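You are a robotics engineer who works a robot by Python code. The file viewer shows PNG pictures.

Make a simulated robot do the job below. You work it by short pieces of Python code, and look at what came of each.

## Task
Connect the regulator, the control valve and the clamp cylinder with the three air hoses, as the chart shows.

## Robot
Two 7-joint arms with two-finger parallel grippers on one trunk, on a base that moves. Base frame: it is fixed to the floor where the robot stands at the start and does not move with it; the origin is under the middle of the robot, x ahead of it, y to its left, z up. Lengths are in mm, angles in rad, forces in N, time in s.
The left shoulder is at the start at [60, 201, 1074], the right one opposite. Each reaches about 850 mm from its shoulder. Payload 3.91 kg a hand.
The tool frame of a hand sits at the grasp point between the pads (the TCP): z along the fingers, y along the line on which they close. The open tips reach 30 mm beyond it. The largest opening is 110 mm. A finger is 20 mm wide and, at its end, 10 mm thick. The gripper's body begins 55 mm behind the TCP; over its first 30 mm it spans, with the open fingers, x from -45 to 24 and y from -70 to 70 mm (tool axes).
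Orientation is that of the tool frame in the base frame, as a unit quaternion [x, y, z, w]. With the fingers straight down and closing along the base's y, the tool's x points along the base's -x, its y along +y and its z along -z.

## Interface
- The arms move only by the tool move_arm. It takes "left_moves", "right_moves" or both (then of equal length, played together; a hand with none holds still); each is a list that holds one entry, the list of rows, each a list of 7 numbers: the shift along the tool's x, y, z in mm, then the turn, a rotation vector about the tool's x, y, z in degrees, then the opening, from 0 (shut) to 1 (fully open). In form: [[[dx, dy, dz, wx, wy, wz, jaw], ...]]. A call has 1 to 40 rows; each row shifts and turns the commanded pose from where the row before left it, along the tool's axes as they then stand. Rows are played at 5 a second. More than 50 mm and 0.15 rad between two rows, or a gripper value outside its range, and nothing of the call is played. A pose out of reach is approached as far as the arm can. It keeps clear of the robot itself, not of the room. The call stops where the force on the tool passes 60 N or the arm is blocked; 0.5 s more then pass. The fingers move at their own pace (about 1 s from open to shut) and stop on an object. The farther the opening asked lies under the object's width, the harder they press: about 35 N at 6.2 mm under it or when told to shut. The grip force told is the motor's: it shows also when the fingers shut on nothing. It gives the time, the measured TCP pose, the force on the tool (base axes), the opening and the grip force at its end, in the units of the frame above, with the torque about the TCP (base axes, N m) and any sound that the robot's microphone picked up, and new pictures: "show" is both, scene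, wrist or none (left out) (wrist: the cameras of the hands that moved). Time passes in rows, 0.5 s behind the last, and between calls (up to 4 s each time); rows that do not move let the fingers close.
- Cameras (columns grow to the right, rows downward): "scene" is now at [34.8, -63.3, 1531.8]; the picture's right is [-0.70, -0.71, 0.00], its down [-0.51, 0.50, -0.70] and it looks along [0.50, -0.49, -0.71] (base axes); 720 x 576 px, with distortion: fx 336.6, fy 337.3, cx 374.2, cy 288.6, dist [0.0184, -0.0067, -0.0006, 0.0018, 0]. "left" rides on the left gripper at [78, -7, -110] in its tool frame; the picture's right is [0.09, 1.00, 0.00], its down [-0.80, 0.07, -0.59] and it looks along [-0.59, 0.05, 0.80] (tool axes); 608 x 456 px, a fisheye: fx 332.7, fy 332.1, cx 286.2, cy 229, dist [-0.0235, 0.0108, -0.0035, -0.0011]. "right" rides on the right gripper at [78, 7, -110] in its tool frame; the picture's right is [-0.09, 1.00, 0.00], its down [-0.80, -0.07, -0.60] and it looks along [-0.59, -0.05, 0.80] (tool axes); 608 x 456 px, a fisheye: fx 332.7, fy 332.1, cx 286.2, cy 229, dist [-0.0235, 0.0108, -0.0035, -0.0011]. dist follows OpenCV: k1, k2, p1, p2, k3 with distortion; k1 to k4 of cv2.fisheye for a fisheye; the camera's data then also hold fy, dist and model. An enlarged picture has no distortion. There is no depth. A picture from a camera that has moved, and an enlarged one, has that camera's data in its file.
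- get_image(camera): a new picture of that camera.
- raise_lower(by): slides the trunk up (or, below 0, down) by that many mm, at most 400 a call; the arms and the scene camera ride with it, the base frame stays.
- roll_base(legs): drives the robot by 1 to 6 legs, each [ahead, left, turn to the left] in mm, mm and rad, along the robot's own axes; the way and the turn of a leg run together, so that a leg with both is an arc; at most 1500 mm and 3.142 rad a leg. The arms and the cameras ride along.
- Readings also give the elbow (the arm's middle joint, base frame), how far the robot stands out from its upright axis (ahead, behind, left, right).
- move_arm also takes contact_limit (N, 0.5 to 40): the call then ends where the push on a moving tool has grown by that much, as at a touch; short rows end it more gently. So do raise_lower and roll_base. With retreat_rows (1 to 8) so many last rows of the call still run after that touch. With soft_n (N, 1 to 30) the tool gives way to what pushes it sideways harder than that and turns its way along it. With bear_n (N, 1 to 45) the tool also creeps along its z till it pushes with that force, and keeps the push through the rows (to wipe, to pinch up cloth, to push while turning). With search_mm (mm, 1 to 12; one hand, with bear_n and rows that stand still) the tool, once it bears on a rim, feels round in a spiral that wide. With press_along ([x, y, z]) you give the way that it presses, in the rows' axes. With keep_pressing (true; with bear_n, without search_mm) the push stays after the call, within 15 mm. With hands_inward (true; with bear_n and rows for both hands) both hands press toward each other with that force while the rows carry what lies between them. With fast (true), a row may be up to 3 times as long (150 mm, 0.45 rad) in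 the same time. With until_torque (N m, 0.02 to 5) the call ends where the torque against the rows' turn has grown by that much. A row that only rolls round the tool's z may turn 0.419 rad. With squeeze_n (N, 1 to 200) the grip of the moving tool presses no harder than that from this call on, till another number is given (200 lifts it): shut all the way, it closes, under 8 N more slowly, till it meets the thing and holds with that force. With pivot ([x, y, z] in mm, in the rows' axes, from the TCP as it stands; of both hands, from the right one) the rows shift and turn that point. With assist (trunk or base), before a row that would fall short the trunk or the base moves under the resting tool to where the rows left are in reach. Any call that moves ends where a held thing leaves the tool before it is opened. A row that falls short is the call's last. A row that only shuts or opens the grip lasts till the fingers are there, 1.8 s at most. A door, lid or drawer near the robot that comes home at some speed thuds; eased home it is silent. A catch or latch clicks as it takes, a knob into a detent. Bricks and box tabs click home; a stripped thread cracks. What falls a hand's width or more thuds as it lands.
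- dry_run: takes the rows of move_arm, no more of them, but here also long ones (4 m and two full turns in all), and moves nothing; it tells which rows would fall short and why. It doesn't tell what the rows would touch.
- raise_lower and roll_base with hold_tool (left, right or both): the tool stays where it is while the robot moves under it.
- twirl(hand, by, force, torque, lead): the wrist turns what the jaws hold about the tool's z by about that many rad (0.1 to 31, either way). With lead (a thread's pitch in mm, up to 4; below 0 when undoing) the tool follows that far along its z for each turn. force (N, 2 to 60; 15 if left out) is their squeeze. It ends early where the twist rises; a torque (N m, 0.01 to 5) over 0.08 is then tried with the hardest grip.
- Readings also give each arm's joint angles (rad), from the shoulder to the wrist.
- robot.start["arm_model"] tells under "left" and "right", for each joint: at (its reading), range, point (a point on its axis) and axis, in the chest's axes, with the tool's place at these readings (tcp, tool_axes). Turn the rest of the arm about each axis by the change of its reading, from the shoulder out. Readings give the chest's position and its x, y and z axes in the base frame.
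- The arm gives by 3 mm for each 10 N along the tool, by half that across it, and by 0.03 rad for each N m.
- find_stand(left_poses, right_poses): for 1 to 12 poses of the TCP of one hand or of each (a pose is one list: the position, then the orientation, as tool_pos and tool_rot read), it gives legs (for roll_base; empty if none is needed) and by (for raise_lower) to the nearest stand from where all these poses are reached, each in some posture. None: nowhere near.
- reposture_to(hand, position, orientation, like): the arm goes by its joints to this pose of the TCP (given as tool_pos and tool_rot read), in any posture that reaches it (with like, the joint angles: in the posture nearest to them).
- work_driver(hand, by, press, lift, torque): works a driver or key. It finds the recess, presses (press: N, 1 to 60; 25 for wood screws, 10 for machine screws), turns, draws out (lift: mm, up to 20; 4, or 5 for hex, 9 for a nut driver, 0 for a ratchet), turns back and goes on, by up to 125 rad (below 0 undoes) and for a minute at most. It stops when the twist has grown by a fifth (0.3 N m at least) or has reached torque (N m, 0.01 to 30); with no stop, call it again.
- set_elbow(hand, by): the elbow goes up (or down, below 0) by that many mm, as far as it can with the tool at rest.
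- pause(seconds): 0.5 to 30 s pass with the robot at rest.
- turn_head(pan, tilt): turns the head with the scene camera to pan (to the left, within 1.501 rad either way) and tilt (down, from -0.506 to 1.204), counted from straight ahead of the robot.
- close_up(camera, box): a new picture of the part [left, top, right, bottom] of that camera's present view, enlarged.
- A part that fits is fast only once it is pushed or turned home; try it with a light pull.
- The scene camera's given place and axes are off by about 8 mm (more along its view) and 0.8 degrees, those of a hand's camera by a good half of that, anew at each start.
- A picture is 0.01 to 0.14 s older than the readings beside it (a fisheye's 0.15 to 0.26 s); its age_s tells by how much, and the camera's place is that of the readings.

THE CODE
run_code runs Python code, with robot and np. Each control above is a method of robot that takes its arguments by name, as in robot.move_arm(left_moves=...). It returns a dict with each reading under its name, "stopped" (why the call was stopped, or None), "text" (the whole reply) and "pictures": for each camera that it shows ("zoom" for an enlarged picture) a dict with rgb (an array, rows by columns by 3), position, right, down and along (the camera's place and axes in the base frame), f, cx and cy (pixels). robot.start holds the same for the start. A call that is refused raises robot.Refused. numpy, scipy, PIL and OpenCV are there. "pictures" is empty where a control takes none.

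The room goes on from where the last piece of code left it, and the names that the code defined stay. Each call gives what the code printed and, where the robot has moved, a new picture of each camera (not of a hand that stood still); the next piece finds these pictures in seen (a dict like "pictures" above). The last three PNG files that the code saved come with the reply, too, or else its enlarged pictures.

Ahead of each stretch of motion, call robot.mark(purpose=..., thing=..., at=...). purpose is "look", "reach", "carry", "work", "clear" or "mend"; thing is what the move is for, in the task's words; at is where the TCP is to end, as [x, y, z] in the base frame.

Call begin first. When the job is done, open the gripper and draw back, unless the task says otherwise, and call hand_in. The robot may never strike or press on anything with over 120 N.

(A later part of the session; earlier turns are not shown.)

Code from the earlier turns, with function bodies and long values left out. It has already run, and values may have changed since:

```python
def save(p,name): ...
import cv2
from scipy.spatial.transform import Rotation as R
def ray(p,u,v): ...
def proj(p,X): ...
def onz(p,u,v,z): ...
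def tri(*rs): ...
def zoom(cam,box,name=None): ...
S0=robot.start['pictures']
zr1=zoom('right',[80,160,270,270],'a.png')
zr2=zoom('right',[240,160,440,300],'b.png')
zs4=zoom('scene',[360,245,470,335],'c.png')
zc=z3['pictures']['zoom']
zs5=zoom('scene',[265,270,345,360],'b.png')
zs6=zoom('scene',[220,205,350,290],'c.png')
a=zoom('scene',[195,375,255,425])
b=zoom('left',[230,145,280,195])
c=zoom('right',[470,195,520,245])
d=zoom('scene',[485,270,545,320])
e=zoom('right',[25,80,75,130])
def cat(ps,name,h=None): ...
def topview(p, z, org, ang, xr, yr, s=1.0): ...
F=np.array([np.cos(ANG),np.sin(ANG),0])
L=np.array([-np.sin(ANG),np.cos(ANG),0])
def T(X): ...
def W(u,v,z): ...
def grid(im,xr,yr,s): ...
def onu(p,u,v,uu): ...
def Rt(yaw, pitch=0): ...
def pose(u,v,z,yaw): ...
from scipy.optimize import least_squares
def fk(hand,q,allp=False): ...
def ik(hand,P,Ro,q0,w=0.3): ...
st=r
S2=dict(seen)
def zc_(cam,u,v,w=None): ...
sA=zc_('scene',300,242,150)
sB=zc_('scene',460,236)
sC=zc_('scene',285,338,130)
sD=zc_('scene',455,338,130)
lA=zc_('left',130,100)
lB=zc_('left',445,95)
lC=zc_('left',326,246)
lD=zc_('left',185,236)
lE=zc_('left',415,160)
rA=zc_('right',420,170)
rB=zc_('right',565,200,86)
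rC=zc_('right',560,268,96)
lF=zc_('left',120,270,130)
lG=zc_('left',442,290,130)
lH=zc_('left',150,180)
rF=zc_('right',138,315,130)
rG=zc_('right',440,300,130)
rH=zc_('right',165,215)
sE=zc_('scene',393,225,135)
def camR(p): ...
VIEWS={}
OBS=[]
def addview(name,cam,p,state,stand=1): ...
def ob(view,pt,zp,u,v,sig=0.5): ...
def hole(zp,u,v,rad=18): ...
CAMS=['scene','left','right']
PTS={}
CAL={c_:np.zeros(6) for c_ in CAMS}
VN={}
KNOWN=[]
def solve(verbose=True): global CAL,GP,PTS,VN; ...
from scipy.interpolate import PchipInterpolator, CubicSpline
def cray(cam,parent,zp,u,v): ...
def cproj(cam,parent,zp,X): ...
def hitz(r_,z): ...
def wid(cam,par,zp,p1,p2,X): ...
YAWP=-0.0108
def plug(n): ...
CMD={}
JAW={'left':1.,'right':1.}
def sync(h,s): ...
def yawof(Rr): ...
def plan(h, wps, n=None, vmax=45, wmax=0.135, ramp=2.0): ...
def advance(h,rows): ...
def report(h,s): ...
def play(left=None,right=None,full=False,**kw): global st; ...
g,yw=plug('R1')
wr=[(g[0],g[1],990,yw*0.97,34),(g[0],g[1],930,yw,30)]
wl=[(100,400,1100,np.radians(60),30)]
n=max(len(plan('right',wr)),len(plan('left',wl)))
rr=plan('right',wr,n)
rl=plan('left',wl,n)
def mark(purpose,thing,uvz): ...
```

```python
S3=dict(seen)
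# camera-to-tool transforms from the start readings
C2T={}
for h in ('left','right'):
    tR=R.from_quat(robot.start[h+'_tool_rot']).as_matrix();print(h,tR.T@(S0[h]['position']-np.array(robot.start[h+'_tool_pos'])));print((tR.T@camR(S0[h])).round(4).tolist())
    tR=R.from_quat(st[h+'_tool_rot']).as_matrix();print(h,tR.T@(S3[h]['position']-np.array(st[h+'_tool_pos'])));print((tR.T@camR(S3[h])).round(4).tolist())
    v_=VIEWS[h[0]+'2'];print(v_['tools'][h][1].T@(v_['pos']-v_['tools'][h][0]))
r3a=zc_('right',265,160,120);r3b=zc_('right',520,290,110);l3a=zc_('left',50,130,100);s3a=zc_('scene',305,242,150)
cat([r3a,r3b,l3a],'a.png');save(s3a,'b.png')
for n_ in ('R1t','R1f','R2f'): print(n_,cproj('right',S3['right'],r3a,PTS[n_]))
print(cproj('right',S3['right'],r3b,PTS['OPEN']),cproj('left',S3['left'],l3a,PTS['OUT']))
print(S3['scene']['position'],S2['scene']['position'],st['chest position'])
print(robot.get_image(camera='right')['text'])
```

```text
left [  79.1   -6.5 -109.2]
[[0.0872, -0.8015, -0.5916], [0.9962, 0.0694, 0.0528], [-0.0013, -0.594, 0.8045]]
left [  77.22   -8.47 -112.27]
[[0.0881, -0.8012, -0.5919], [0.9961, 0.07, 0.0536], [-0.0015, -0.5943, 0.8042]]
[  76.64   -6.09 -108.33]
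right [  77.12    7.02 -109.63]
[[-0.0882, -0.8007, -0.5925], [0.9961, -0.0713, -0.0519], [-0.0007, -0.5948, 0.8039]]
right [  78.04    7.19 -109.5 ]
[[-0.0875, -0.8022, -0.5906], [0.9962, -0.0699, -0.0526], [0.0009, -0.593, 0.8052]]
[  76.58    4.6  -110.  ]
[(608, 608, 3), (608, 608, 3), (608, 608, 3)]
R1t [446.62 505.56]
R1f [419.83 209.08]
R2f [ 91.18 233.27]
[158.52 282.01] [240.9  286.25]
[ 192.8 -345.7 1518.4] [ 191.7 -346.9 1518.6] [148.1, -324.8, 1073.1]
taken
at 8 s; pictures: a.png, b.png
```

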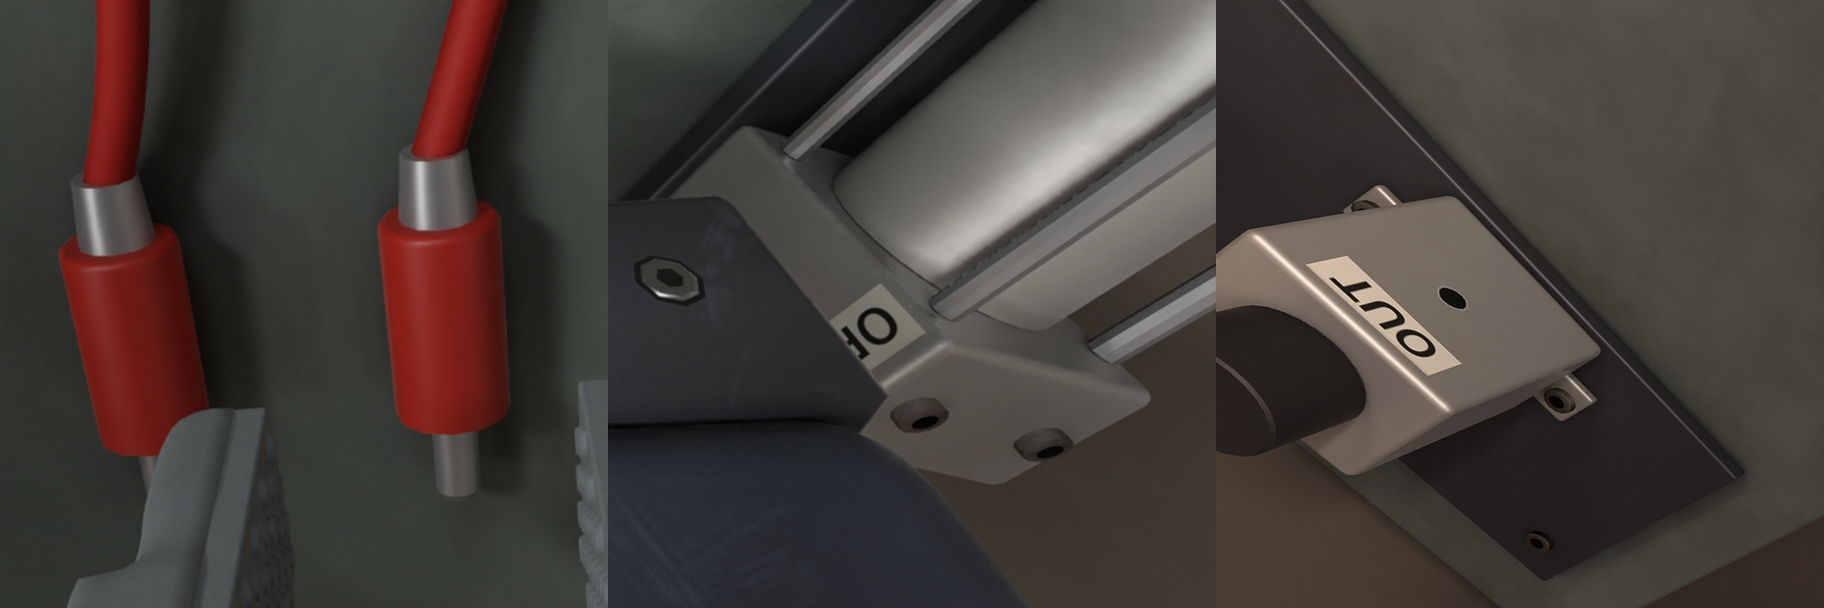

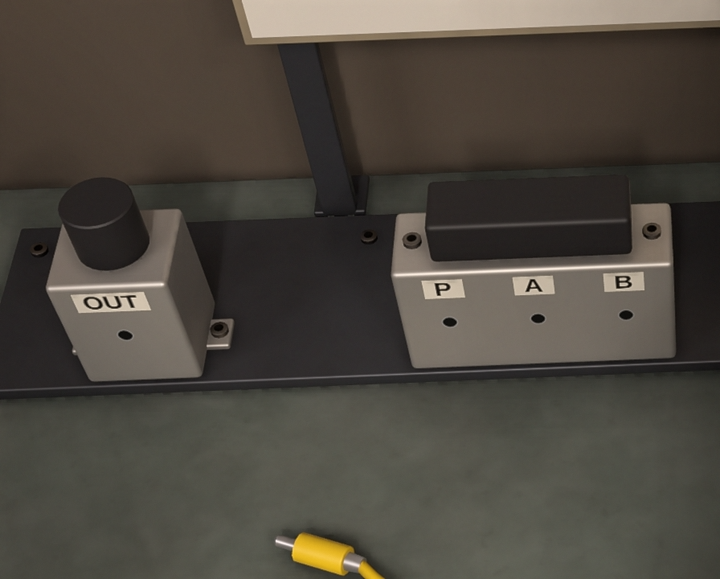

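```python
def nomC2T(h):
    s=-1 if h=='left' else 1;Rz=R.from_euler('z',s*np.radians(5)).as_matrix();al=np.arcsin(0.594)
    return Rz@np.array([78.3,0,-110]),Rz@np.array([[0,-np.cos(al),-np.sin(al)],[1,0,0],[0,-np.sin(al),np.cos(al)]])
C2T={h:nomC2T(h) for h in ('left','right')}
def toolfromcam(h,p):
    tR=camR(p)@C2T[h][1].T;return np.array(p['position'])-tR@C2T[h][0],tR
for h in ('left','right'): VIEWS[h[0]+'2']['tools']=dict(VIEWS[h[0]+'2']['tools']);VIEWS[h[0]+'2']['tools'][h]=toolfromcam(h,S2[h])
tp,tR=VIEWS['s2']['tools']['left'];VIEWS['s2']['tools']['left']=((tp+toolfromcam('left',S2['left'])[0])/2,tR)
import inspect
for c_ in CAMS: addview(c_[0]+'3',c_,S3[c_],st)
ob('r3','R1t',r3a,458,488,.5);ob('r3','R1f',r3a,436,187,.5);ob('r3','R2f',r3a,111,212,.5)
ob('l3','OUT',l3a,*hole(l3a,236,298,22),.3)
for k,px in dict(OUT=(125,335),P=(450,322),A=(538,318),B=(626,315)).items(): ob('s3',k,s3a,*hole(s3a,*px),.3)
l3b=zc_('left',350,50,100);save(l3b,'a.png')
VSIG=np.array([1,1,1,1.2,1.2,1.2])
def solve(verbose=True,show=None):
    global PTS,CAL,VN,GP
    names=sorted({o[1] for o in OBS if isinstance(o[1],str)});vn=list(VIEWS)
    for n in names:
        if n not in PTS:
            o,d_=[(VIEWS[v]['pos'],VIEWS[v]['R']@d) for v,p,d,s in OBS if p==n][0];PTS[n]=o+d_*(900-o[2])/d_[2]
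    x0=np.r_[np.concatenate([CAL[c_] for c_ in CAMS]),np.zeros(3),GP,np.concatenate([VN.get(v,np.zeros(6)) for v in vn]),np.concatenate([PTS[n] for n in names])]
    def un(x): return {c_:x[6*i:6*i+6] for i,c_ in enumerate(CAMS)},x[18:21],x[21:27],{v:x[27+6*i:33+6*i] for i,v in enumerate(vn)},{n:x[27+6*len(vn)+3*i:30+6*len(vn)+3*i] for i,n in enumerate(names)}
    rv=lambda w:cv2.Rodrigues(np.array(w)/1000)[0]
    def f(x,det=False):
        cal,s0,g,vv,P=un(x);res=[];poses={};dl=[]
        for v in vn:
            V_=VIEWS[v];c6=cal[V_['cam']]+vv[v]
            o=V_['pos']+V_['R']@c6[:3];Rm=V_['R']@rv(c6[3:])
            if V_['stand']==0:
                Rz=rv([0,0,s0[2]]);o=Rz@o+[s0[0],s0[1],0];Rm=Rz@Rm
            poses[v]=(o,Rm)
        own={h:(C2T[h][0]+C2T[h][1]@cal[h][:3],C2T[h][1]@rv(cal[h][3:])) for h in ('left','right')}
        for v,p,d_,s in OBS:
            o,Rm=poses[v]
            if isinstance(p,str): X=P[p]
            else:
                h,k,sx,sy=p;tp,tR=VIEWS[v]['tools'][h]
                X=np.array({'s1':[g[0],sy*g[1],g[3]],'s2':[g[0],sy*g[2],g[3]],'f':[sx*g[4],sy*55,g[5]]}[k])
                if VIEWS[v]['cam']==h: o,Rm=own[h]
                else: X=tp+tR@X
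            Xc=Rm.T@(X-o);e_=Xc-d_*(Xc@d_);res.append(e_/s)
            if det: dl.append((v,p,round(float(np.linalg.norm(e_)),2)))
        for c_ in CAMS: res.append(cal[c_]/(np.array([6,6,14,9,9,9]) if c_=='scene' else np.array([3,3,5,5,5,5])))
        res.append(s0/[1.5,1.5,2]);res.append((g[4:]-[9.5,30])/[1,.7])
        for v in vn: res.append(vv[v]/VSIG)
        zz=np.array([P[n][2] for n in ('OUT','P','A','B','SHUT','OPEN')]);res.append((zz-zz.mean())/0.4)
        zz=np.array([P[n][2] for n in names if len(n)==3 and n[2] in 'tf']);res.append((zz-zz.mean())/0.7)
        for n,X,s in KNOWN: res.append((T(P[n])-X)/s)
        return dl if det else np.concatenate(res)
    s=least_squares(f,x0,loss='soft_l1',f_scale=2.0,x_scale=1.0,ftol=1e-5)
    CAL,s0,GP,VN,PTS=un(s.x)
    cov=np.linalg.pinv(s.jac.T@s.jac);sd=un(np.sqrt(np.diag(cov)))
    if verbose:
        print('cost',s.cost,'s0',s0,'g',GP)
        for c_ in CAMS: print(c_,CAL[c_],sd[0][c_])
        for n in (show or names): print(n,T(PTS[n]),sd[4][n])
        print([d_ for d_ in f(s.x,True) if d_[2]>0.8])
solve()
def tray(h,parent,zp,u,v):
    o,d=ray(zp,u,v);c6=CAL[h]
    return C2T[h][0]+C2T[h][1]@c6[:3],C2T[h][1]@R.from_rotvec(c6[3:]/1000).as_matrix()@camR(parent).T@d
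def tproj(h,parent,zp,X):
    c6=CAL[h];o=C2T[h][0]+C2T[h][1]@c6[:3];M=C2T[h][1]@R.from_rotvec(c6[3:]/1000).as_matrix()@camR(parent).T
    return proj(zp,np.array(zp['position'])+(np.atleast_2d(X)-o)@M)
def fittool(vw):
    V_=VIEWS[vw];h=V_['cam'];o=V_['pos']+V_['R']@VN[vw][:3];Rm=V_['R']@R.from_rotvec(VN[vw][3:]/1000).as_matrix();tR=Rm@C2T[h][1].T
    return o-tR@C2T[h][0],tR
tp,tR=fittool('r3');print('tool',T(tp))
for n_ in ('R1t','R1f','R2f'): print(n_,tR.T@(PTS[n_]-tp))
zz=(tR.T@(PTS['R1f']-tp))[2]
for px in [(379,228),(500,220),(396,412),(509,405),(436,487),(479,485),(433,155)]: print(px,hitz(tray('right',S3['right'],r3a,*px),zz))
```

```text
cost 23.180270593460683 s0 [ 0.44 -0.4  -0.51] g [ 22.66  24.97  45.55 -62.67   9.55  29.88]
scene [-1.78 -2.28 19.73  1.6  -8.54 10.96] [1.09 1.35 1.37 2.07 1.73 1.47]
left [ 1.85  4.43  6.59 -0.29  4.78  3.  ] [0.2  0.53 0.66 2.26 1.74 1.23]
right [-0.4  -2.76  2.18 -0.29 -9.48  2.4 ] [0.18 0.54 0.66 2.26 1.5  1.26]
A [375.93  59.36 892.43] [1.14 0.8  1.43]
B [375.43  14.48 892.4 ] [1.09 0.8  1.42]
B1f [118.08 207.13 856.21] [1.01 0.84 1.42]
B1t [114.56 249.03 856.17] [1.04 0.91 1.42]
B2f [ 80.29 204.05 856.29] [0.97 0.84 1.42]
B2t [ 76.95 245.96 856.44] [1.01 0.93 1.43]
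CL [ 12.96 392.04 844.85] [1.79 1.3  2.39]
CR [   1.38 -400.71  848.89] [1.64 6.85 7.05]
OPEN [ 371.62 -295.07  892.48] [1.06 1.34 1.49]
OUT [378.44 269.19 892.57] [1.39 0.94 1.46]
P [376.48 104.34 892.46] [1.18 0.8  1.44]
R1f [ 180.29 -247.53  856.09] [0.77 0.9  1.43]
R1t [ 196.34 -285.95  855.67] [0.79 0.95 1.4 ]
R2f [ 143.71 -262.43  856.35] [0.73 0.81 1.34]
R2t [ 160.04 -301.    855.57] [0.81 0.95 1.41]
SHUT [ 373.46 -145.32  892.55] [1.05 1.01 1.48]
Y1f [255.84 151.53 856.3 ] [1.21 0.86 1.43]
Y1t [271.89 190.49 855.96] [1.42 0.95 1.48]
Y2f [220.59 166.17 856.05] [1.11 0.82 1.42]
Y2t [236.1  204.75 856.17] [1.22 0.88 1.44]
[('s0', 'R1t', 0.85), ('s0', 'R2t', 0.93), ('s2', ('left', 'f', 1, 1), 0.99)]
tool [ 183.84 -260.83  931.25]
R1t [-28.1    1.69  75.55]
R1f [13.53  2.   75.18]
R2f [ 14.18 -37.49  74.94]
(379, 228) [ 9.24 -5.34 75.18]
(500, 220) [ 8.88  9.38 75.18]
(396, 412) [-15.81  -5.8   75.18]
(509, 405) [-16.15   9.02  75.18]
(436, 487) [-27.6   -1.54  75.18]
(479, 485) [-27.82   4.28  75.18]
(433, 155) [17.53  1.98 75.18]
at 8 s; pictures: a.png
```

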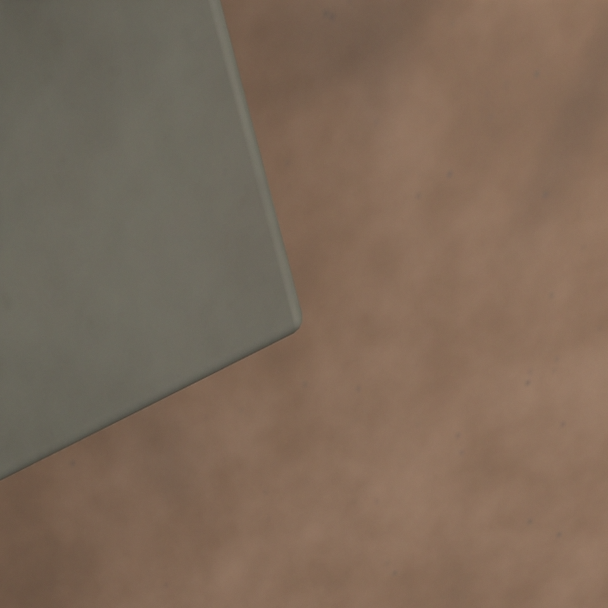

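```python
def lin(d,n,jaw,rot=(0,0,0)):
    x=np.linspace(0,1,n+1);fr=np.diff(x*x*(3-2*x))
    return [[float(z) for z in np.r_[np.array(d)*f_,np.array(rot)*f_,jaw]] for f_ in fr]
rows=lin([-1.5,1.8,50.3],4,JAW['right'])+[[0,0,0,0,0,0,0.]]
play(right=rows)
S4=dict(right=robot.get_image(camera='right')['pictures']['right'])
r4=zc_('right',293,200,130);s4=zc_('scene',490,310,100);cat([r4,s4],'a.png')
```

```text
right meas [ 184.15 -262.14  881.  ] cmd [ 186.74 -262.02  879.7 ] yaw -66.88/-67.13 lean(u,v)deg [-0.15 -0.06] F [-0.2   0.78  0.1 ] gap 13.6 grip 34.7 q [ 0.33  0.61  0.23  1.88 -0.73  0.76  1.58]
t 10.3 stopped: None | right joints allow a turn about the tool's z of: [2.967, -4.887]
[(608, 608, 3), (579, 720, 3)]
at 10 s; pictures: scene, right, a.png
```

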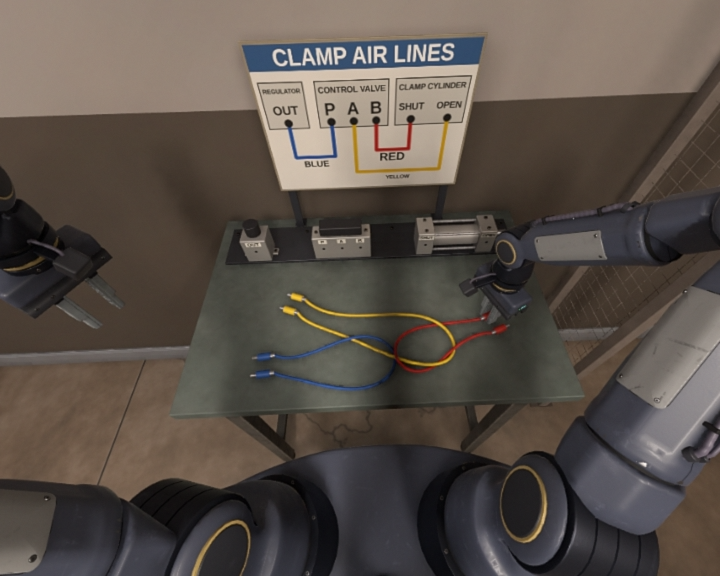

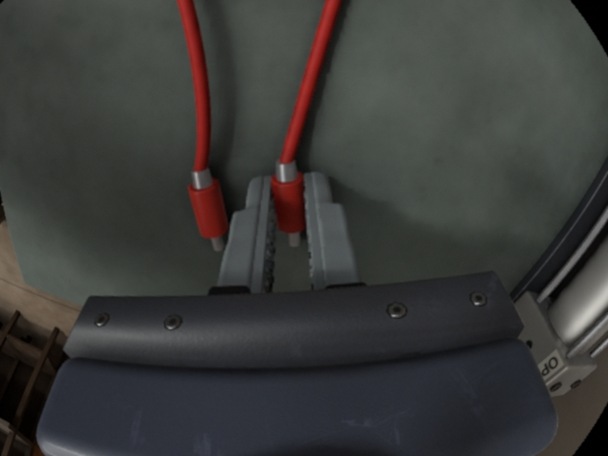

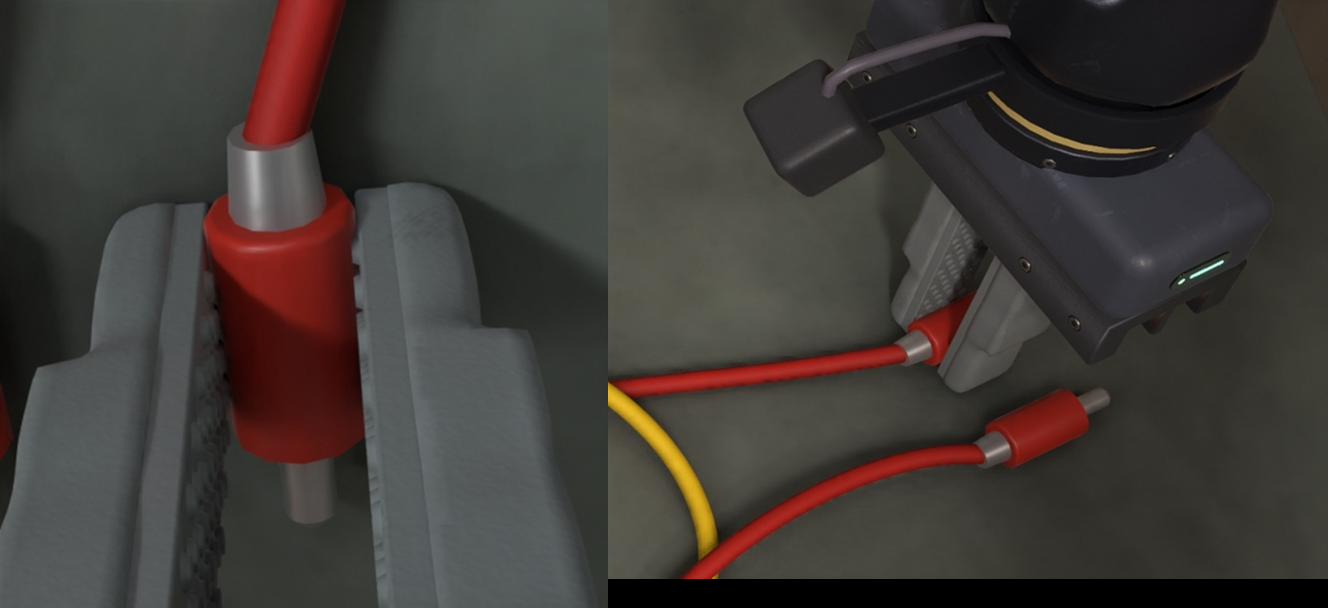

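```python
r4b=zc_('right',210,210,100)
for px in [(310,512),(270,140),(205,222),(353,212),(274,176)]: print(px,hitz(tray('right',S4['right'],r4,*px),25))
Bp=T(PTS['B'])
pre=(Bp[0]-27-14,Bp[1]+0.4,Bp[2]+25)
mark('carry','red air hose to valve port B',(Bp[0]-15,Bp[1],Bp[2]+25))
rows=plan('right',[(192,-255,915,np.radians(-62),0),(275,-120,935,np.radians(-25),0),(315,5,922,YAWP-0.03,0),(*pre,YAWP,0)],vmax=36)
print(len(rows),robot.dry_run(right_moves=[rows])['text'])
play(right=rows)
S5=dict(right=robot.get_image(camera='right')['pictures']['right'],scene=robot.get_image(camera='scene')['pictures']['scene'])
r5=zc_('right',293,225,140);s5=zc_('scene',360,248,100);cat([r5,s5,r4b],'a.png')
```

```text
(310, 512) [-27.99  -0.06  25.  ]
(270, 140) [18.   -0.24 25.  ]
(205, 222) [ 9.85 -7.49 25.  ]
(353, 212) [ 9.61  7.18 25.  ]
(274, 176) [14.21 -0.21 25.  ]
13 every row is in reach
right meas [332.7   16.23 916.6 ] cmd [334.43  14.88 917.4 ] yaw -0.36/-0.62 lean(u,v)deg [ 0.25 -0.07] F [-0.15 -0.71  0.1 ] gap 13.6 grip 35.0 q [-0.15  1.18  0.52  1.03 -0.84  1.28  0.78]
t 13.4 stopped: None | right joints allow a turn about the tool's z of: [2.967, -3.84]
[(608, 608, 3), (579, 720, 3), (608, 608, 3)]
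at 13 s; pictures: scene, right, a.png
```

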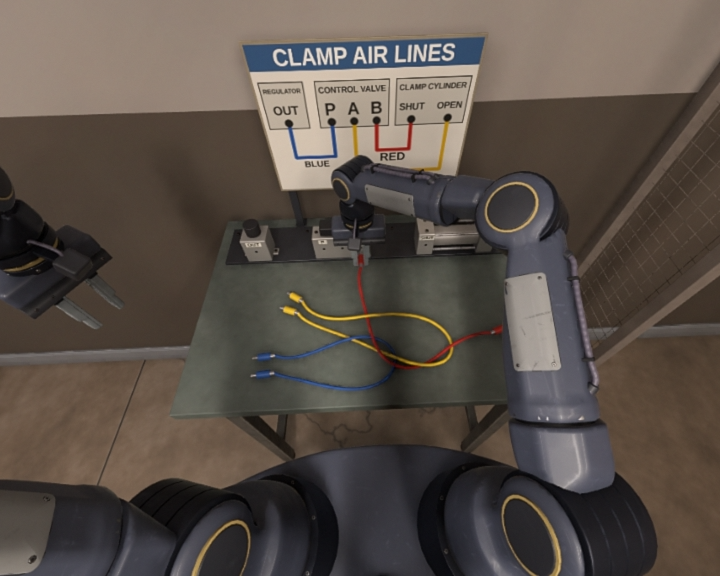

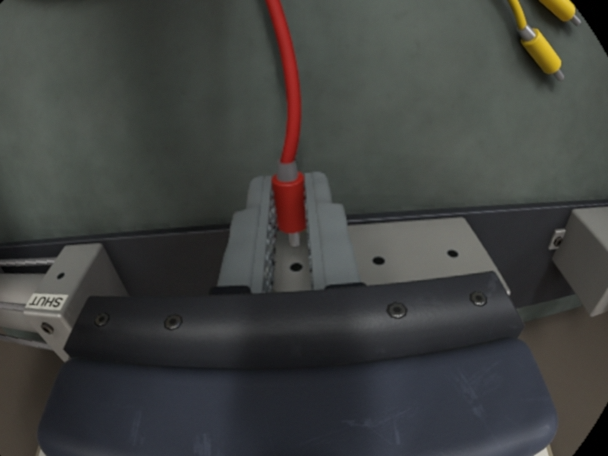

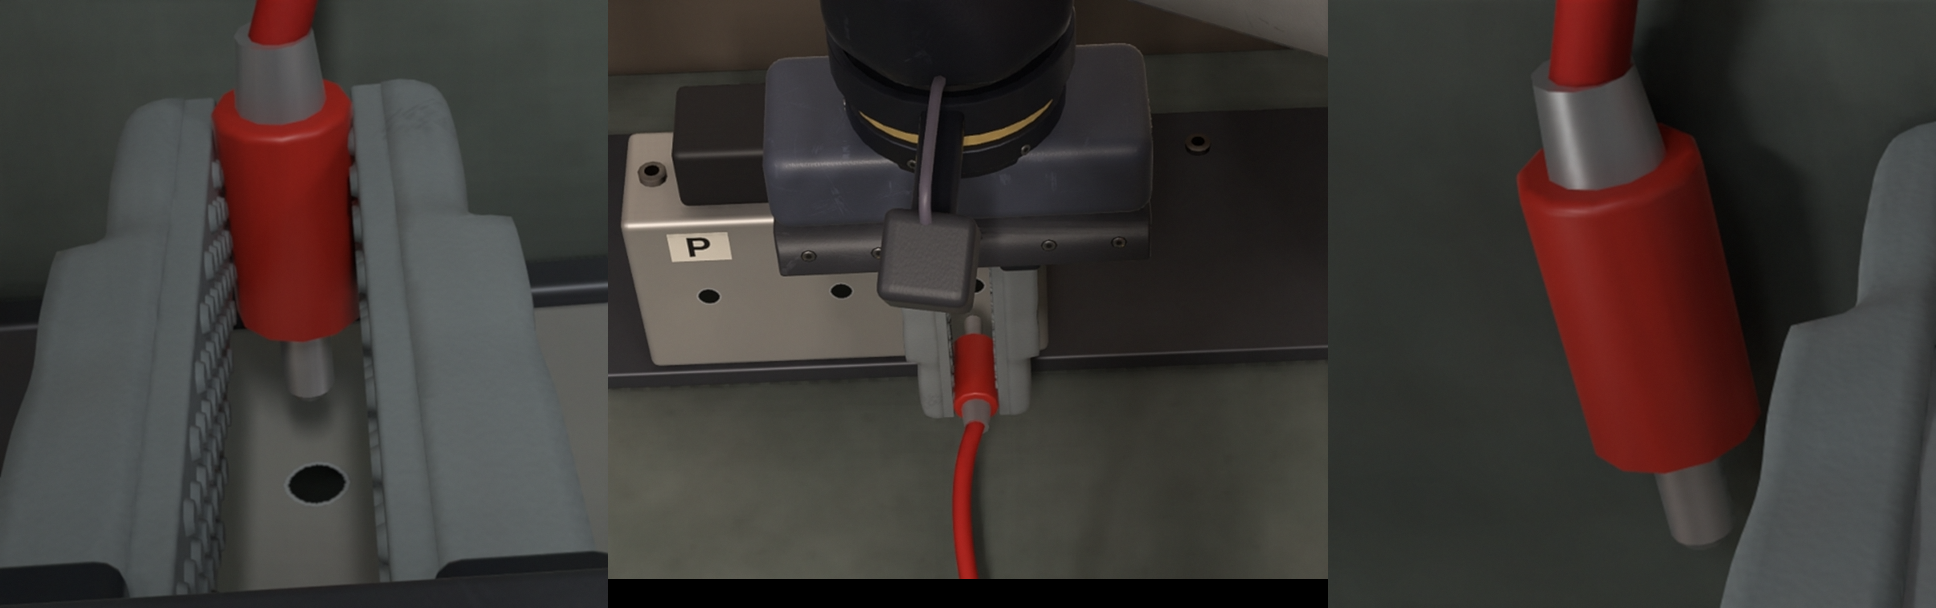

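```python
addview('r4','right',S4['right'],st);ob('r4','R2t',r4b,371,531,.5);ob('r4','R2f',r4b,266,114,.5)
addview('r5','right',S5['right'],st)
def autoports(vw,cam,par,names,w=70):
    zs=[]
    for n_ in names:
        u_,v_=cproj(cam,par,par,PTS[n_]);zp=zc_(cam,u_,v_,w if cam!='scene' else 100);pu=cproj(cam,par,zp,PTS[n_])
        g_=cv2.GaussianBlur(zp['rgb'].astype(float).mean(2),(0,0),4);u0,v0=int(pu[0]),int(pu[1]);k=35
        w_=g_[v0-k:v0+k,u0-k:u0+k];iy,ix=np.unravel_index(w_.argmin(),w_.shape)
        h_=hole(zp,u0-k+ix,v0-k+iy,130 if cam!='scene' else 20);print(n_,pu,np.array(h_));ob(vw,n_,zp,*h_,.2)
        im=zp['rgb'].copy();cv2.drawMarker(im,(int(h_[0]),int(h_[1])),(0,255,0));zs.append(im[::2,::2])
    return zs
zs=autoports('r5','right',S5['right'],['B','A','P','SHUT'],100);cat(zs,'a.png')
solve(show=['B','A','P','SHUT','OPEN','OUT','R2f'])
tp,tR=fittool('r5');print('tool',T(tp),T(toolfromcam('right',S5['right'])[0]))
for n_ in ('B','A','P','SHUT'): print(n_,tR.T@(PTS[n_]-tp))
print('axis in tool',tR.T@Rt(YAWP).apply([-1,0,0]))
tp4,tR4=fittool('r4');print(tR4.T@(PTS['R2f']-tp4),tR4.T@(PTS['R2t']-tp4))
for px in [(308,387),(275,33)]: print(px,hitz(tray('right',S5['right'],r5,*px),25))
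```

```text
B [302.92 295.44] [322.13 310.47]
A [281.31 293.22] [305.49 303.93]
P [265.29 289.59] [289.52 295.82]
SHUT [357.87 275.04] [356.67 288.56]
[(304, 304, 3), (304, 304, 3), (304, 304, 3), (304, 304, 3)]
cost 30.20883120292891 s0 [ 0.37 -0.74 -0.17] g [ 22.74  24.98  45.56 -62.67   9.55  29.88]
scene [-1.29 -1.61 19.56  2.95 -9.6  10.3 ] [1.05 1.26 1.38 1.79 1.57 1.43]
left [ 1.83  4.31  6.53 -1.03  5.06  2.31] [0.19 0.52 0.66 2.1  1.67 1.22]
right [-0.5  -2.87  2.14 -0.88 -8.55  2.76] [0.18 0.52 0.66 2.13 1.4  1.2 ]
B [374.89  15.02 893.77] [0.83 0.66 1.21]
A [375.28  59.86 893.81] [0.88 0.67 1.22]
P [375.75 104.76 893.84] [0.91 0.68 1.21]
SHUT [ 373.25 -144.61  894.03] [0.77 0.82 1.22]
OPEN [ 371.41 -294.12  893.89] [0.89 1.14 1.27]
OUT [377.61 269.44 893.98] [1.11 0.83 1.24]
R2f [ 143.96 -261.81  857.32] [0.59 0.69 1.19]
[('s0', 'R2t', 1.0), ('s2', ('left', 'f', 1, 1), 1.08)]
tool [332.03  15.75 917.35] [332.09  16.98 918.6 ]
B [-42.78  -0.36  23.72]
A [-42.83  44.48  23.62]
P [-42.95  89.38  23.52]
SHUT [ -42.36 -160.     23.71]
axis in tool [-1. -0.  0.]
[ 16.22 -38.59  23.01] [-25.48 -39.03  23.19]
(308, 387) [-27.95  -0.23  25.  ]
(275, 33) [18.71  0.14 25.  ]
at 13 s; pictures: a.png
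```

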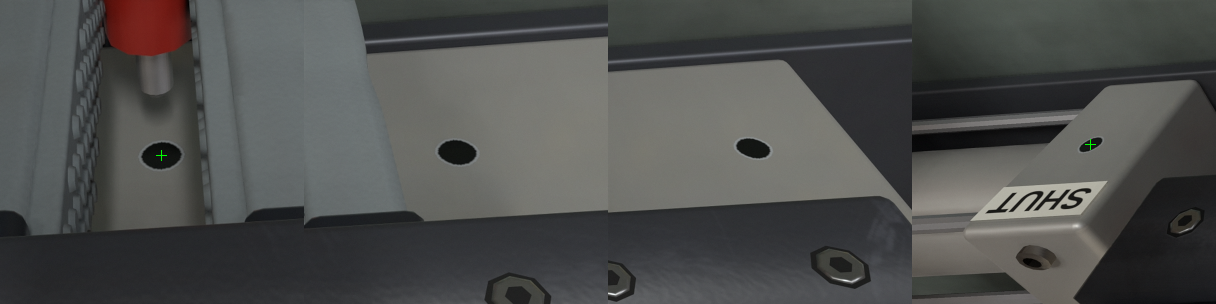

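```python
mark('work','red air hose into valve port B',(Bp[0]-15,Bp[1],Bp[2]+25))
rows=[[-5,-0.1,0.1,0,0,0,0],[-5,-0.1,0,0,0,0,0],[-4,0,0,0,0,0,0]]+[[-3,0,0,0,0,0,0]]*6
play(right=rows,contact_limit=10)
S6=dict(right=robot.get_image(camera='right')['pictures']['right'],scene=robot.get_image(camera='scene')['pictures']['scene'])
r6=zc_('right',293,225,140);s6=zc_('scene',360,248,100);cat([r6,s6],'a.png')
```

```text
right meas [357.67  15.93 917.6 ] cmd [366.42  14.34 917.3 ] yaw -0.71/-0.62 lean(u,v)deg [ 0.08 -0.45] F [ 3.12 -1.34 -0.6 ] gap 13.6 grip 34.8 q [-0.18  1.25  0.5   0.87 -0.83  1.34  0.71]
t 15.7 stopped: stopped in row 9 (right hand): the force on the tool changed by as much as was asked; the commanded pose now lies on the row's line, as far along as the tool got | right joints allow a turn about the tool's z of: [2.443, -3.665] / stopped in row 9 (right hand): the force on the tool changed by as much as was asked; the commanded pose now lies on the row's line, as far along as the tool got
[(608, 608, 3), (579, 720, 3)]
at 16 s; pictures: scene, right, a.png
```

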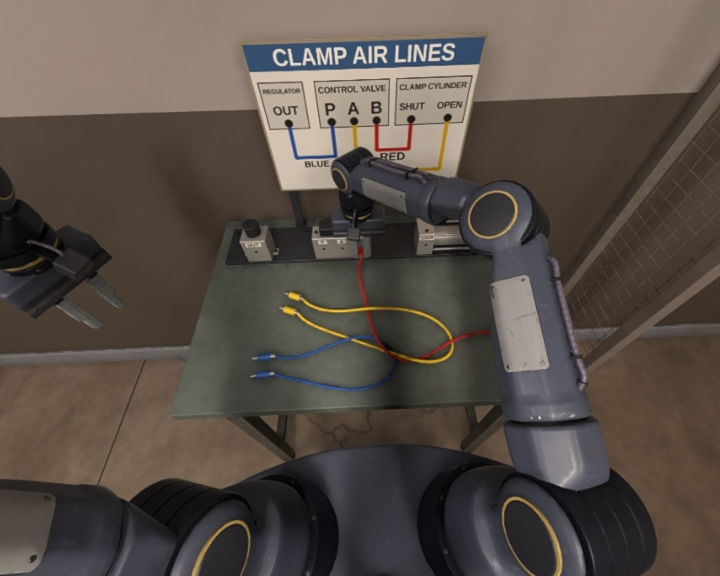

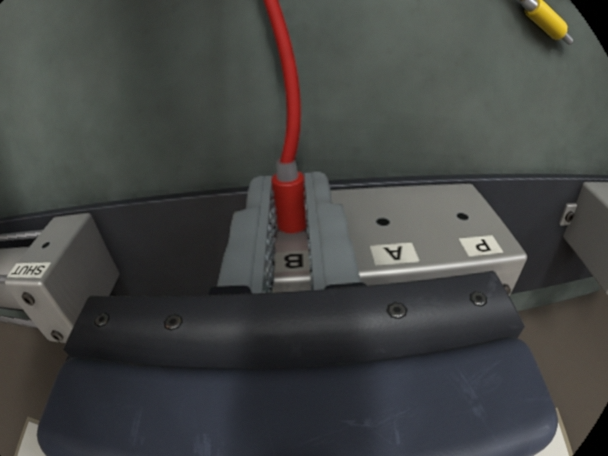

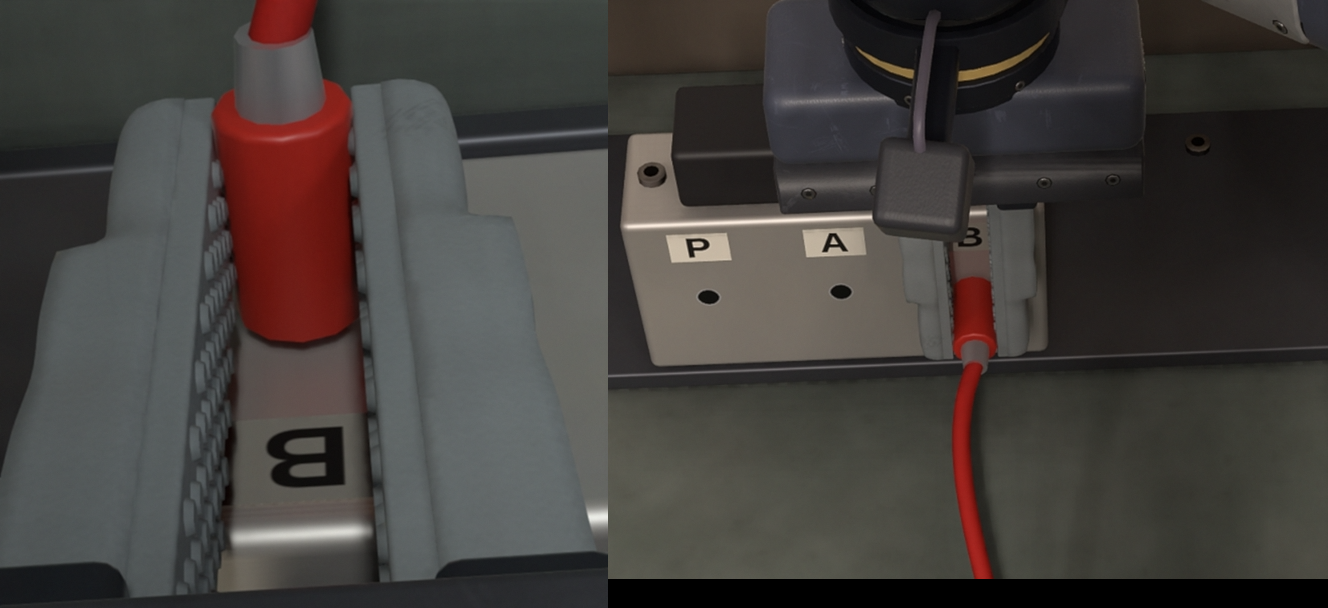

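```python
print(st['text'])
def findport(cam,par,n_,w=100):
    u_,v_=cproj(cam,par,par,PTS[n_]);zp=zc_(cam,u_,v_,w);pu=cproj(cam,par,zp,PTS[n_])
    g_=cv2.GaussianBlur(zp['rgb'].astype(float).max(2),(0,0),4);u0,v0=int(pu[0]),int(pu[1]);k=35
    w_=g_[v0-k:v0+k,u0-k:u0+k];iy,ix=np.unravel_index(w_.argmin(),w_.shape)
    return zp,hole(zp,u0-k+ix,v0-k+iy,55)
for n_ in ('A','P'):
    zp,h_=findport('right',S6['right'],n_);print(n_,h_,hitz(tray('right',S6['right'],zp,*h_),23.6))
def overlay(h,par,zp,xf,y,z,pitch=0):
    im=zp['rgb'].copy();a_=np.linspace(0,2*np.pi,40)
    for dx,rad in ((-12,2.9),(0,7.5),(26,7.5),(34,4)):
        X=np.stack([np.full(40,xf+dx),y+rad*np.cos(a_),z+pitch*dx+rad*np.sin(a_)],1)
        cv2.polylines(im,[np.round(tproj(h,par,zp,X)).astype(np.int32)],True,(0,255,0),1)
    return im
cat([overlay('right',S5['right'],r5,-15.2,-0.1,23.6),overlay('right',S6['right'],r6,-15.2,-0.1,23.6)],'a.png')
```

```text
time: 15.7
left_tool_pos: [622.7, -85.8, 1098.4]
left_tool_rot: [-0.327, 0.945, 0.001, 0.0]
left_contact_force: [-0.2, 0.5, -0.4]
left_torque: [-0.03, -0.02, -0.03]
left_finger_gap: 29.1
left_gripper_force: 0.1
left_joint angles: [-0.251, 0.007, -0.59, 1.74, -0.34, 1.29, 0.784]
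left_elbow: [322.1, -52.7, 1392.3]
right_tool_pos: [719.3, -540.2, 917.6]
right_tool_rot: [0.194, 0.981, -0.004, 0.0]
right_contact_force: [2.4, -2.4, -0.6]
right_torque: [-0.06, 0.03, -0.05]
right_finger_gap: 13.6
right_gripper_force: 34.8
right_joint angles: [-0.178, 1.246, 0.503, 0.867, -0.833, 1.344, 0.707]
right_elbow: [428.8, -634.7, 1198.0]
right joints allow a turn about the tool's z of: [2.443, -3.665]
trunk travel left (down, up): [-518.0, 72.0]
robot x, y, heading: [146.7, -320.7, -0.379]
stands out: [664.0, 287.0, 444.0, 287.0]
chest position: [149.6, -324.2, 1073.7]
chest axes: [[0.9296, -0.3687, -0.0024], [0.3687, 0.9296, -0.0007], [0.0025, -0.0002, 1.0]]
head pan, tilt: [-0.051, 0.948]
stopped in row 9 (right hand): the force on the tool changed by as much as was asked; the commanded pose now lies on the row's line, as far along as the tool got
A (np.float64(280.04857444561776), np.float64(301.9102428722281)) [-16.89  44.75  23.6 ]
P (np.float64(259.1015838339705), np.float64(309.2228290551611)) [-17.1   89.55  23.6 ]
[(608, 608, 3), (608, 608, 3)]
at 16 s; pictures: a.png
```

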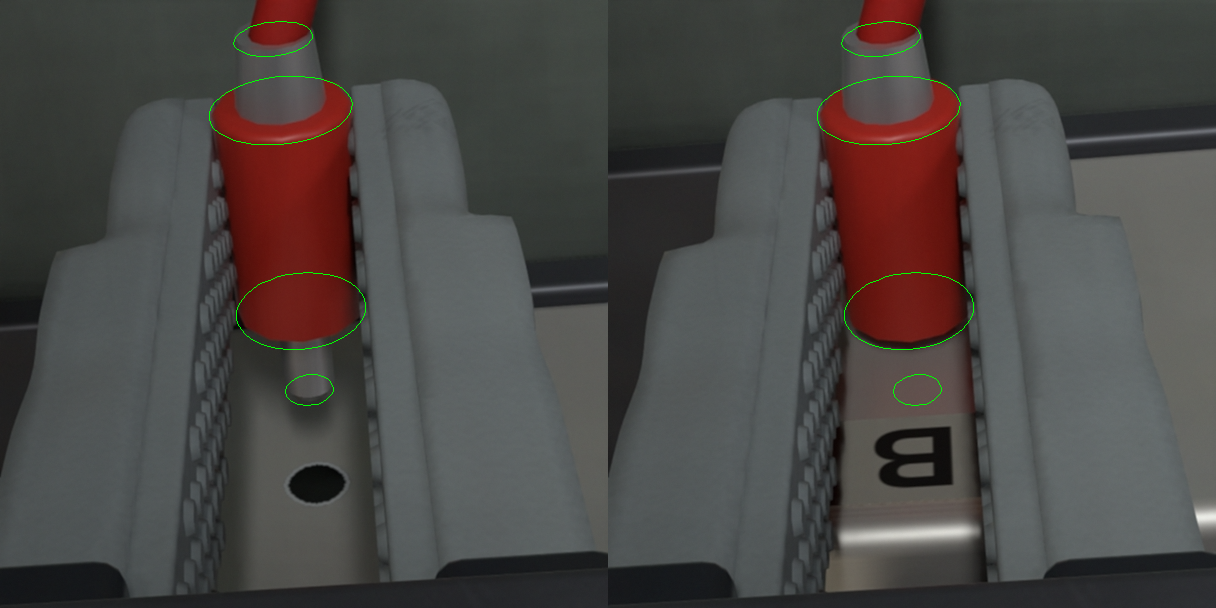

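```python
rows=[[-1.25,0,0,0,0,0,0]]*4+[[0,0,0,0,0,0,0]]*2
play(right=rows,contact_limit=30)
S7=dict(right=robot.get_image(camera='right')['pictures']['right'],scene=robot.get_image(camera='scene')['pictures']['scene'])
r7=zc_('right',293,225,140);s7=zc_('scene',360,248,100);cat([overlay('right',S7['right'],r7,-15.2,-0.1,23.6),s7],'a.png')
for n_ in ('A','P'):
    zp,h_=findport('right',S7['right'],n_);print(n_,h_,hitz(tray('right',S7['right'],zp,*h_),23.6))
```

```text
right meas [357.93  15.82 917.8 ] cmd [362.67  15.87 917.61] yaw -0.60/-0.71 lean(u,v)deg [-0.45 -0.08] F [-7.25 -2.88  1.2 ] gap 13.6 grip 35.1 q [-0.18  1.26  0.51  0.84 -0.83  1.36  0.69]
t 17.1 stopped: None | left_mean force: [0.0, 0.41, 0.39] / right_mean force: [-7.65, -0.05, 1.09] / right joints allow a turn about the tool's z of: [2.443, -3.665]
[(608, 608, 3), (579, 720, 3)]
A (np.float64(282.8377483443709), np.float64(304.71707137601175)) [-16.56  44.45  23.6 ]
P (np.float64(269.0509309967141), np.float64(305.697152245345)) [-16.66  89.27  23.6 ]
at 17 s; pictures: scene, a.png
```

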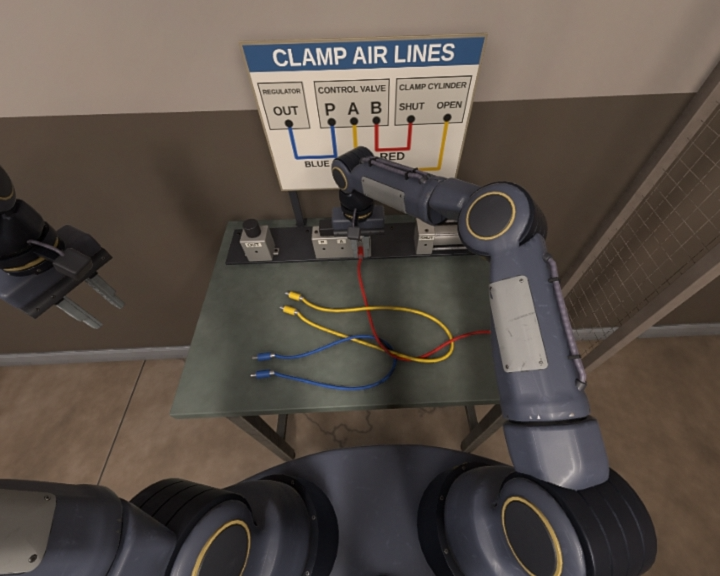

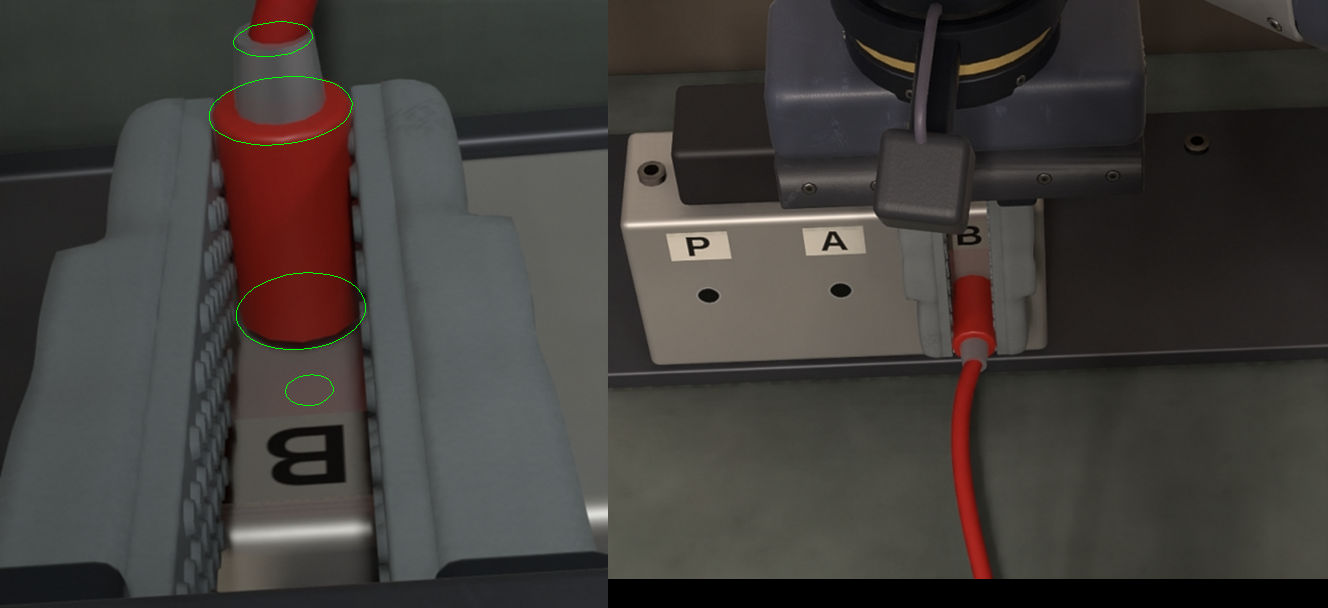

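```python
def look(h,ports,z=23.6,xf=-15.2,name='a.png',sv=None):
    global SL,rz,sz
    SL={h:robot.get_image(camera=h)['pictures'][h],'scene':robot.get_image(camera='scene')['pictures']['scene']}
    rz=zc_(h,*((293,225) if h=='right' else (280,205)),140)
    tp,tR=toolfromcam(h,SL[h]);u_,v_=cproj('scene',SL['scene'],SL['scene'],tp+tR@[-15,0,24]);sz=zc_('scene',u_,v_,100)
    cat([overlay(h,SL[h],rz,xf,0,z),sz],name)
    for n_ in ports:
        zp,h_=findport(h,SL[h],n_);print(n_,np.array(h_),hitz(tray(h,SL[h],zp,*h_),z))
rows=[[-1.5,0,0,0,0,0,0]]*4+[[0,0,0,0,0,0,0]]*2
play(right=rows,contact_limit=25)
look('right',['A','P'])
```

```text
right meas [361.05  15.01 917.1 ] cmd [368.67  15.79 917.62] yaw -0.60/-0.71 lean(u,v)deg [-1.01 -0.19] F [-14.71  -3.05   2.  ] gap 13.6 grip 34.9 q [-0.18  1.27  0.5   0.81 -0.82  1.38  0.68]
t 18.5 stopped: None | left_mean force: [-0.09, -0.05, 0.09] / right_mean force: [-16.1, 2.53, 1.48] / right joints allow a turn about the tool's z of: [2.443, -3.665] / heard: snap
[(608, 608, 3), (579, 720, 3)]
A [273.88 316.32] [-13.94  44.58  23.6 ]
P [255.66 319.06] [-14.15  89.3   23.6 ]
at 19 s; pictures: scene, a.png
```

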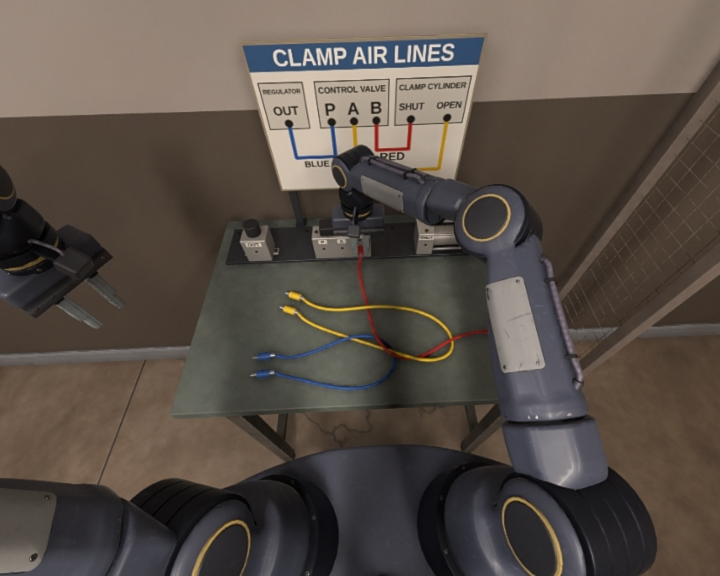

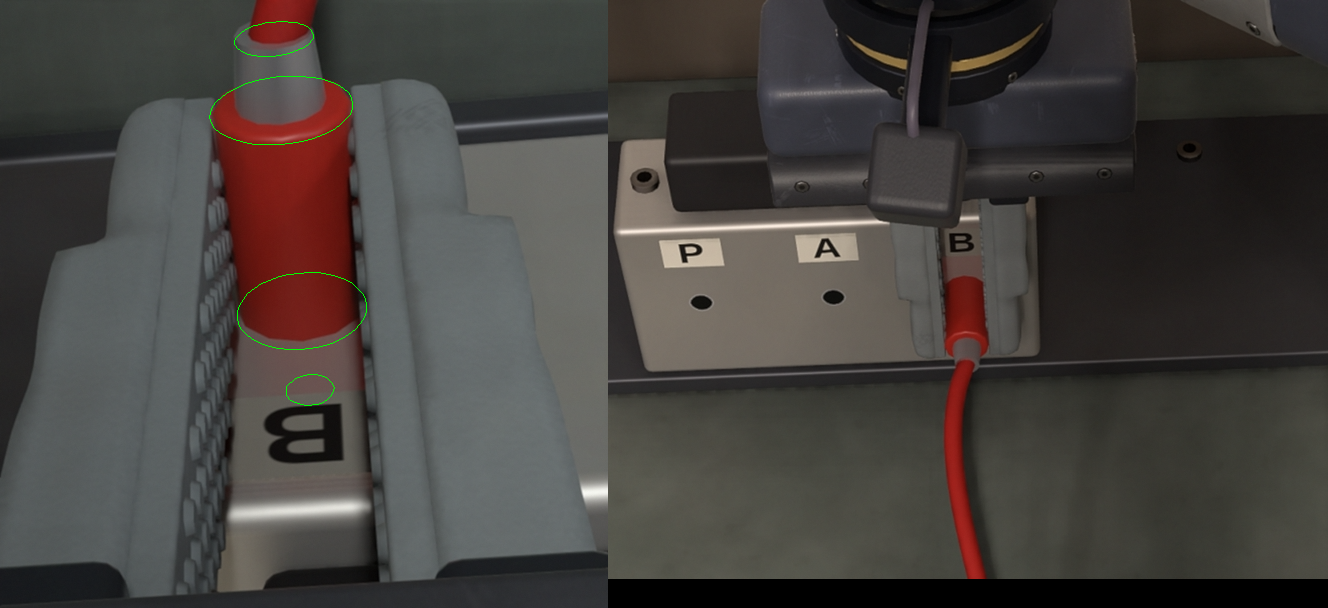

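```python
rows=[[4,0,0,0,0,0,0],[4,0,0,0,0,0,0],[2.5,0,0,0,0,0,0]]+[[0,0,0,0,0,0,0]]*2
play(right=rows)
look('right',['A','P'])
sY=zc_('scene',295,305,100);save(sY,'b.png')
sH=zc_('scene',400,335,200);save(sH,'c.png')
```

```text
right meas [359.21  15.03 918.  ] cmd [358.17  15.92 917.6 ] yaw -0.60/-0.71 lean(u,v)deg [ 0.58 -0.01] F [ 9.23 -1.29 -2.  ] gap 13.6 grip 34.9 q [-0.17  1.24  0.5   0.87 -0.83  1.33  0.71]
t 19.6 stopped: None | left_mean force: [0.06, 0.27, 0.24] / right_mean force: [8.02, -4.64, -2.09] / right joints allow a turn about the tool's z of: [2.443, -3.665]
[(608, 608, 3), (579, 720, 3)]
A [286.37 304.02] [-13.91  44.57  23.6 ]
P [268.  305.7] [-13.85  89.22  23.6 ]
at 20 s; pictures: scene, a.png, b.png, c.png
```

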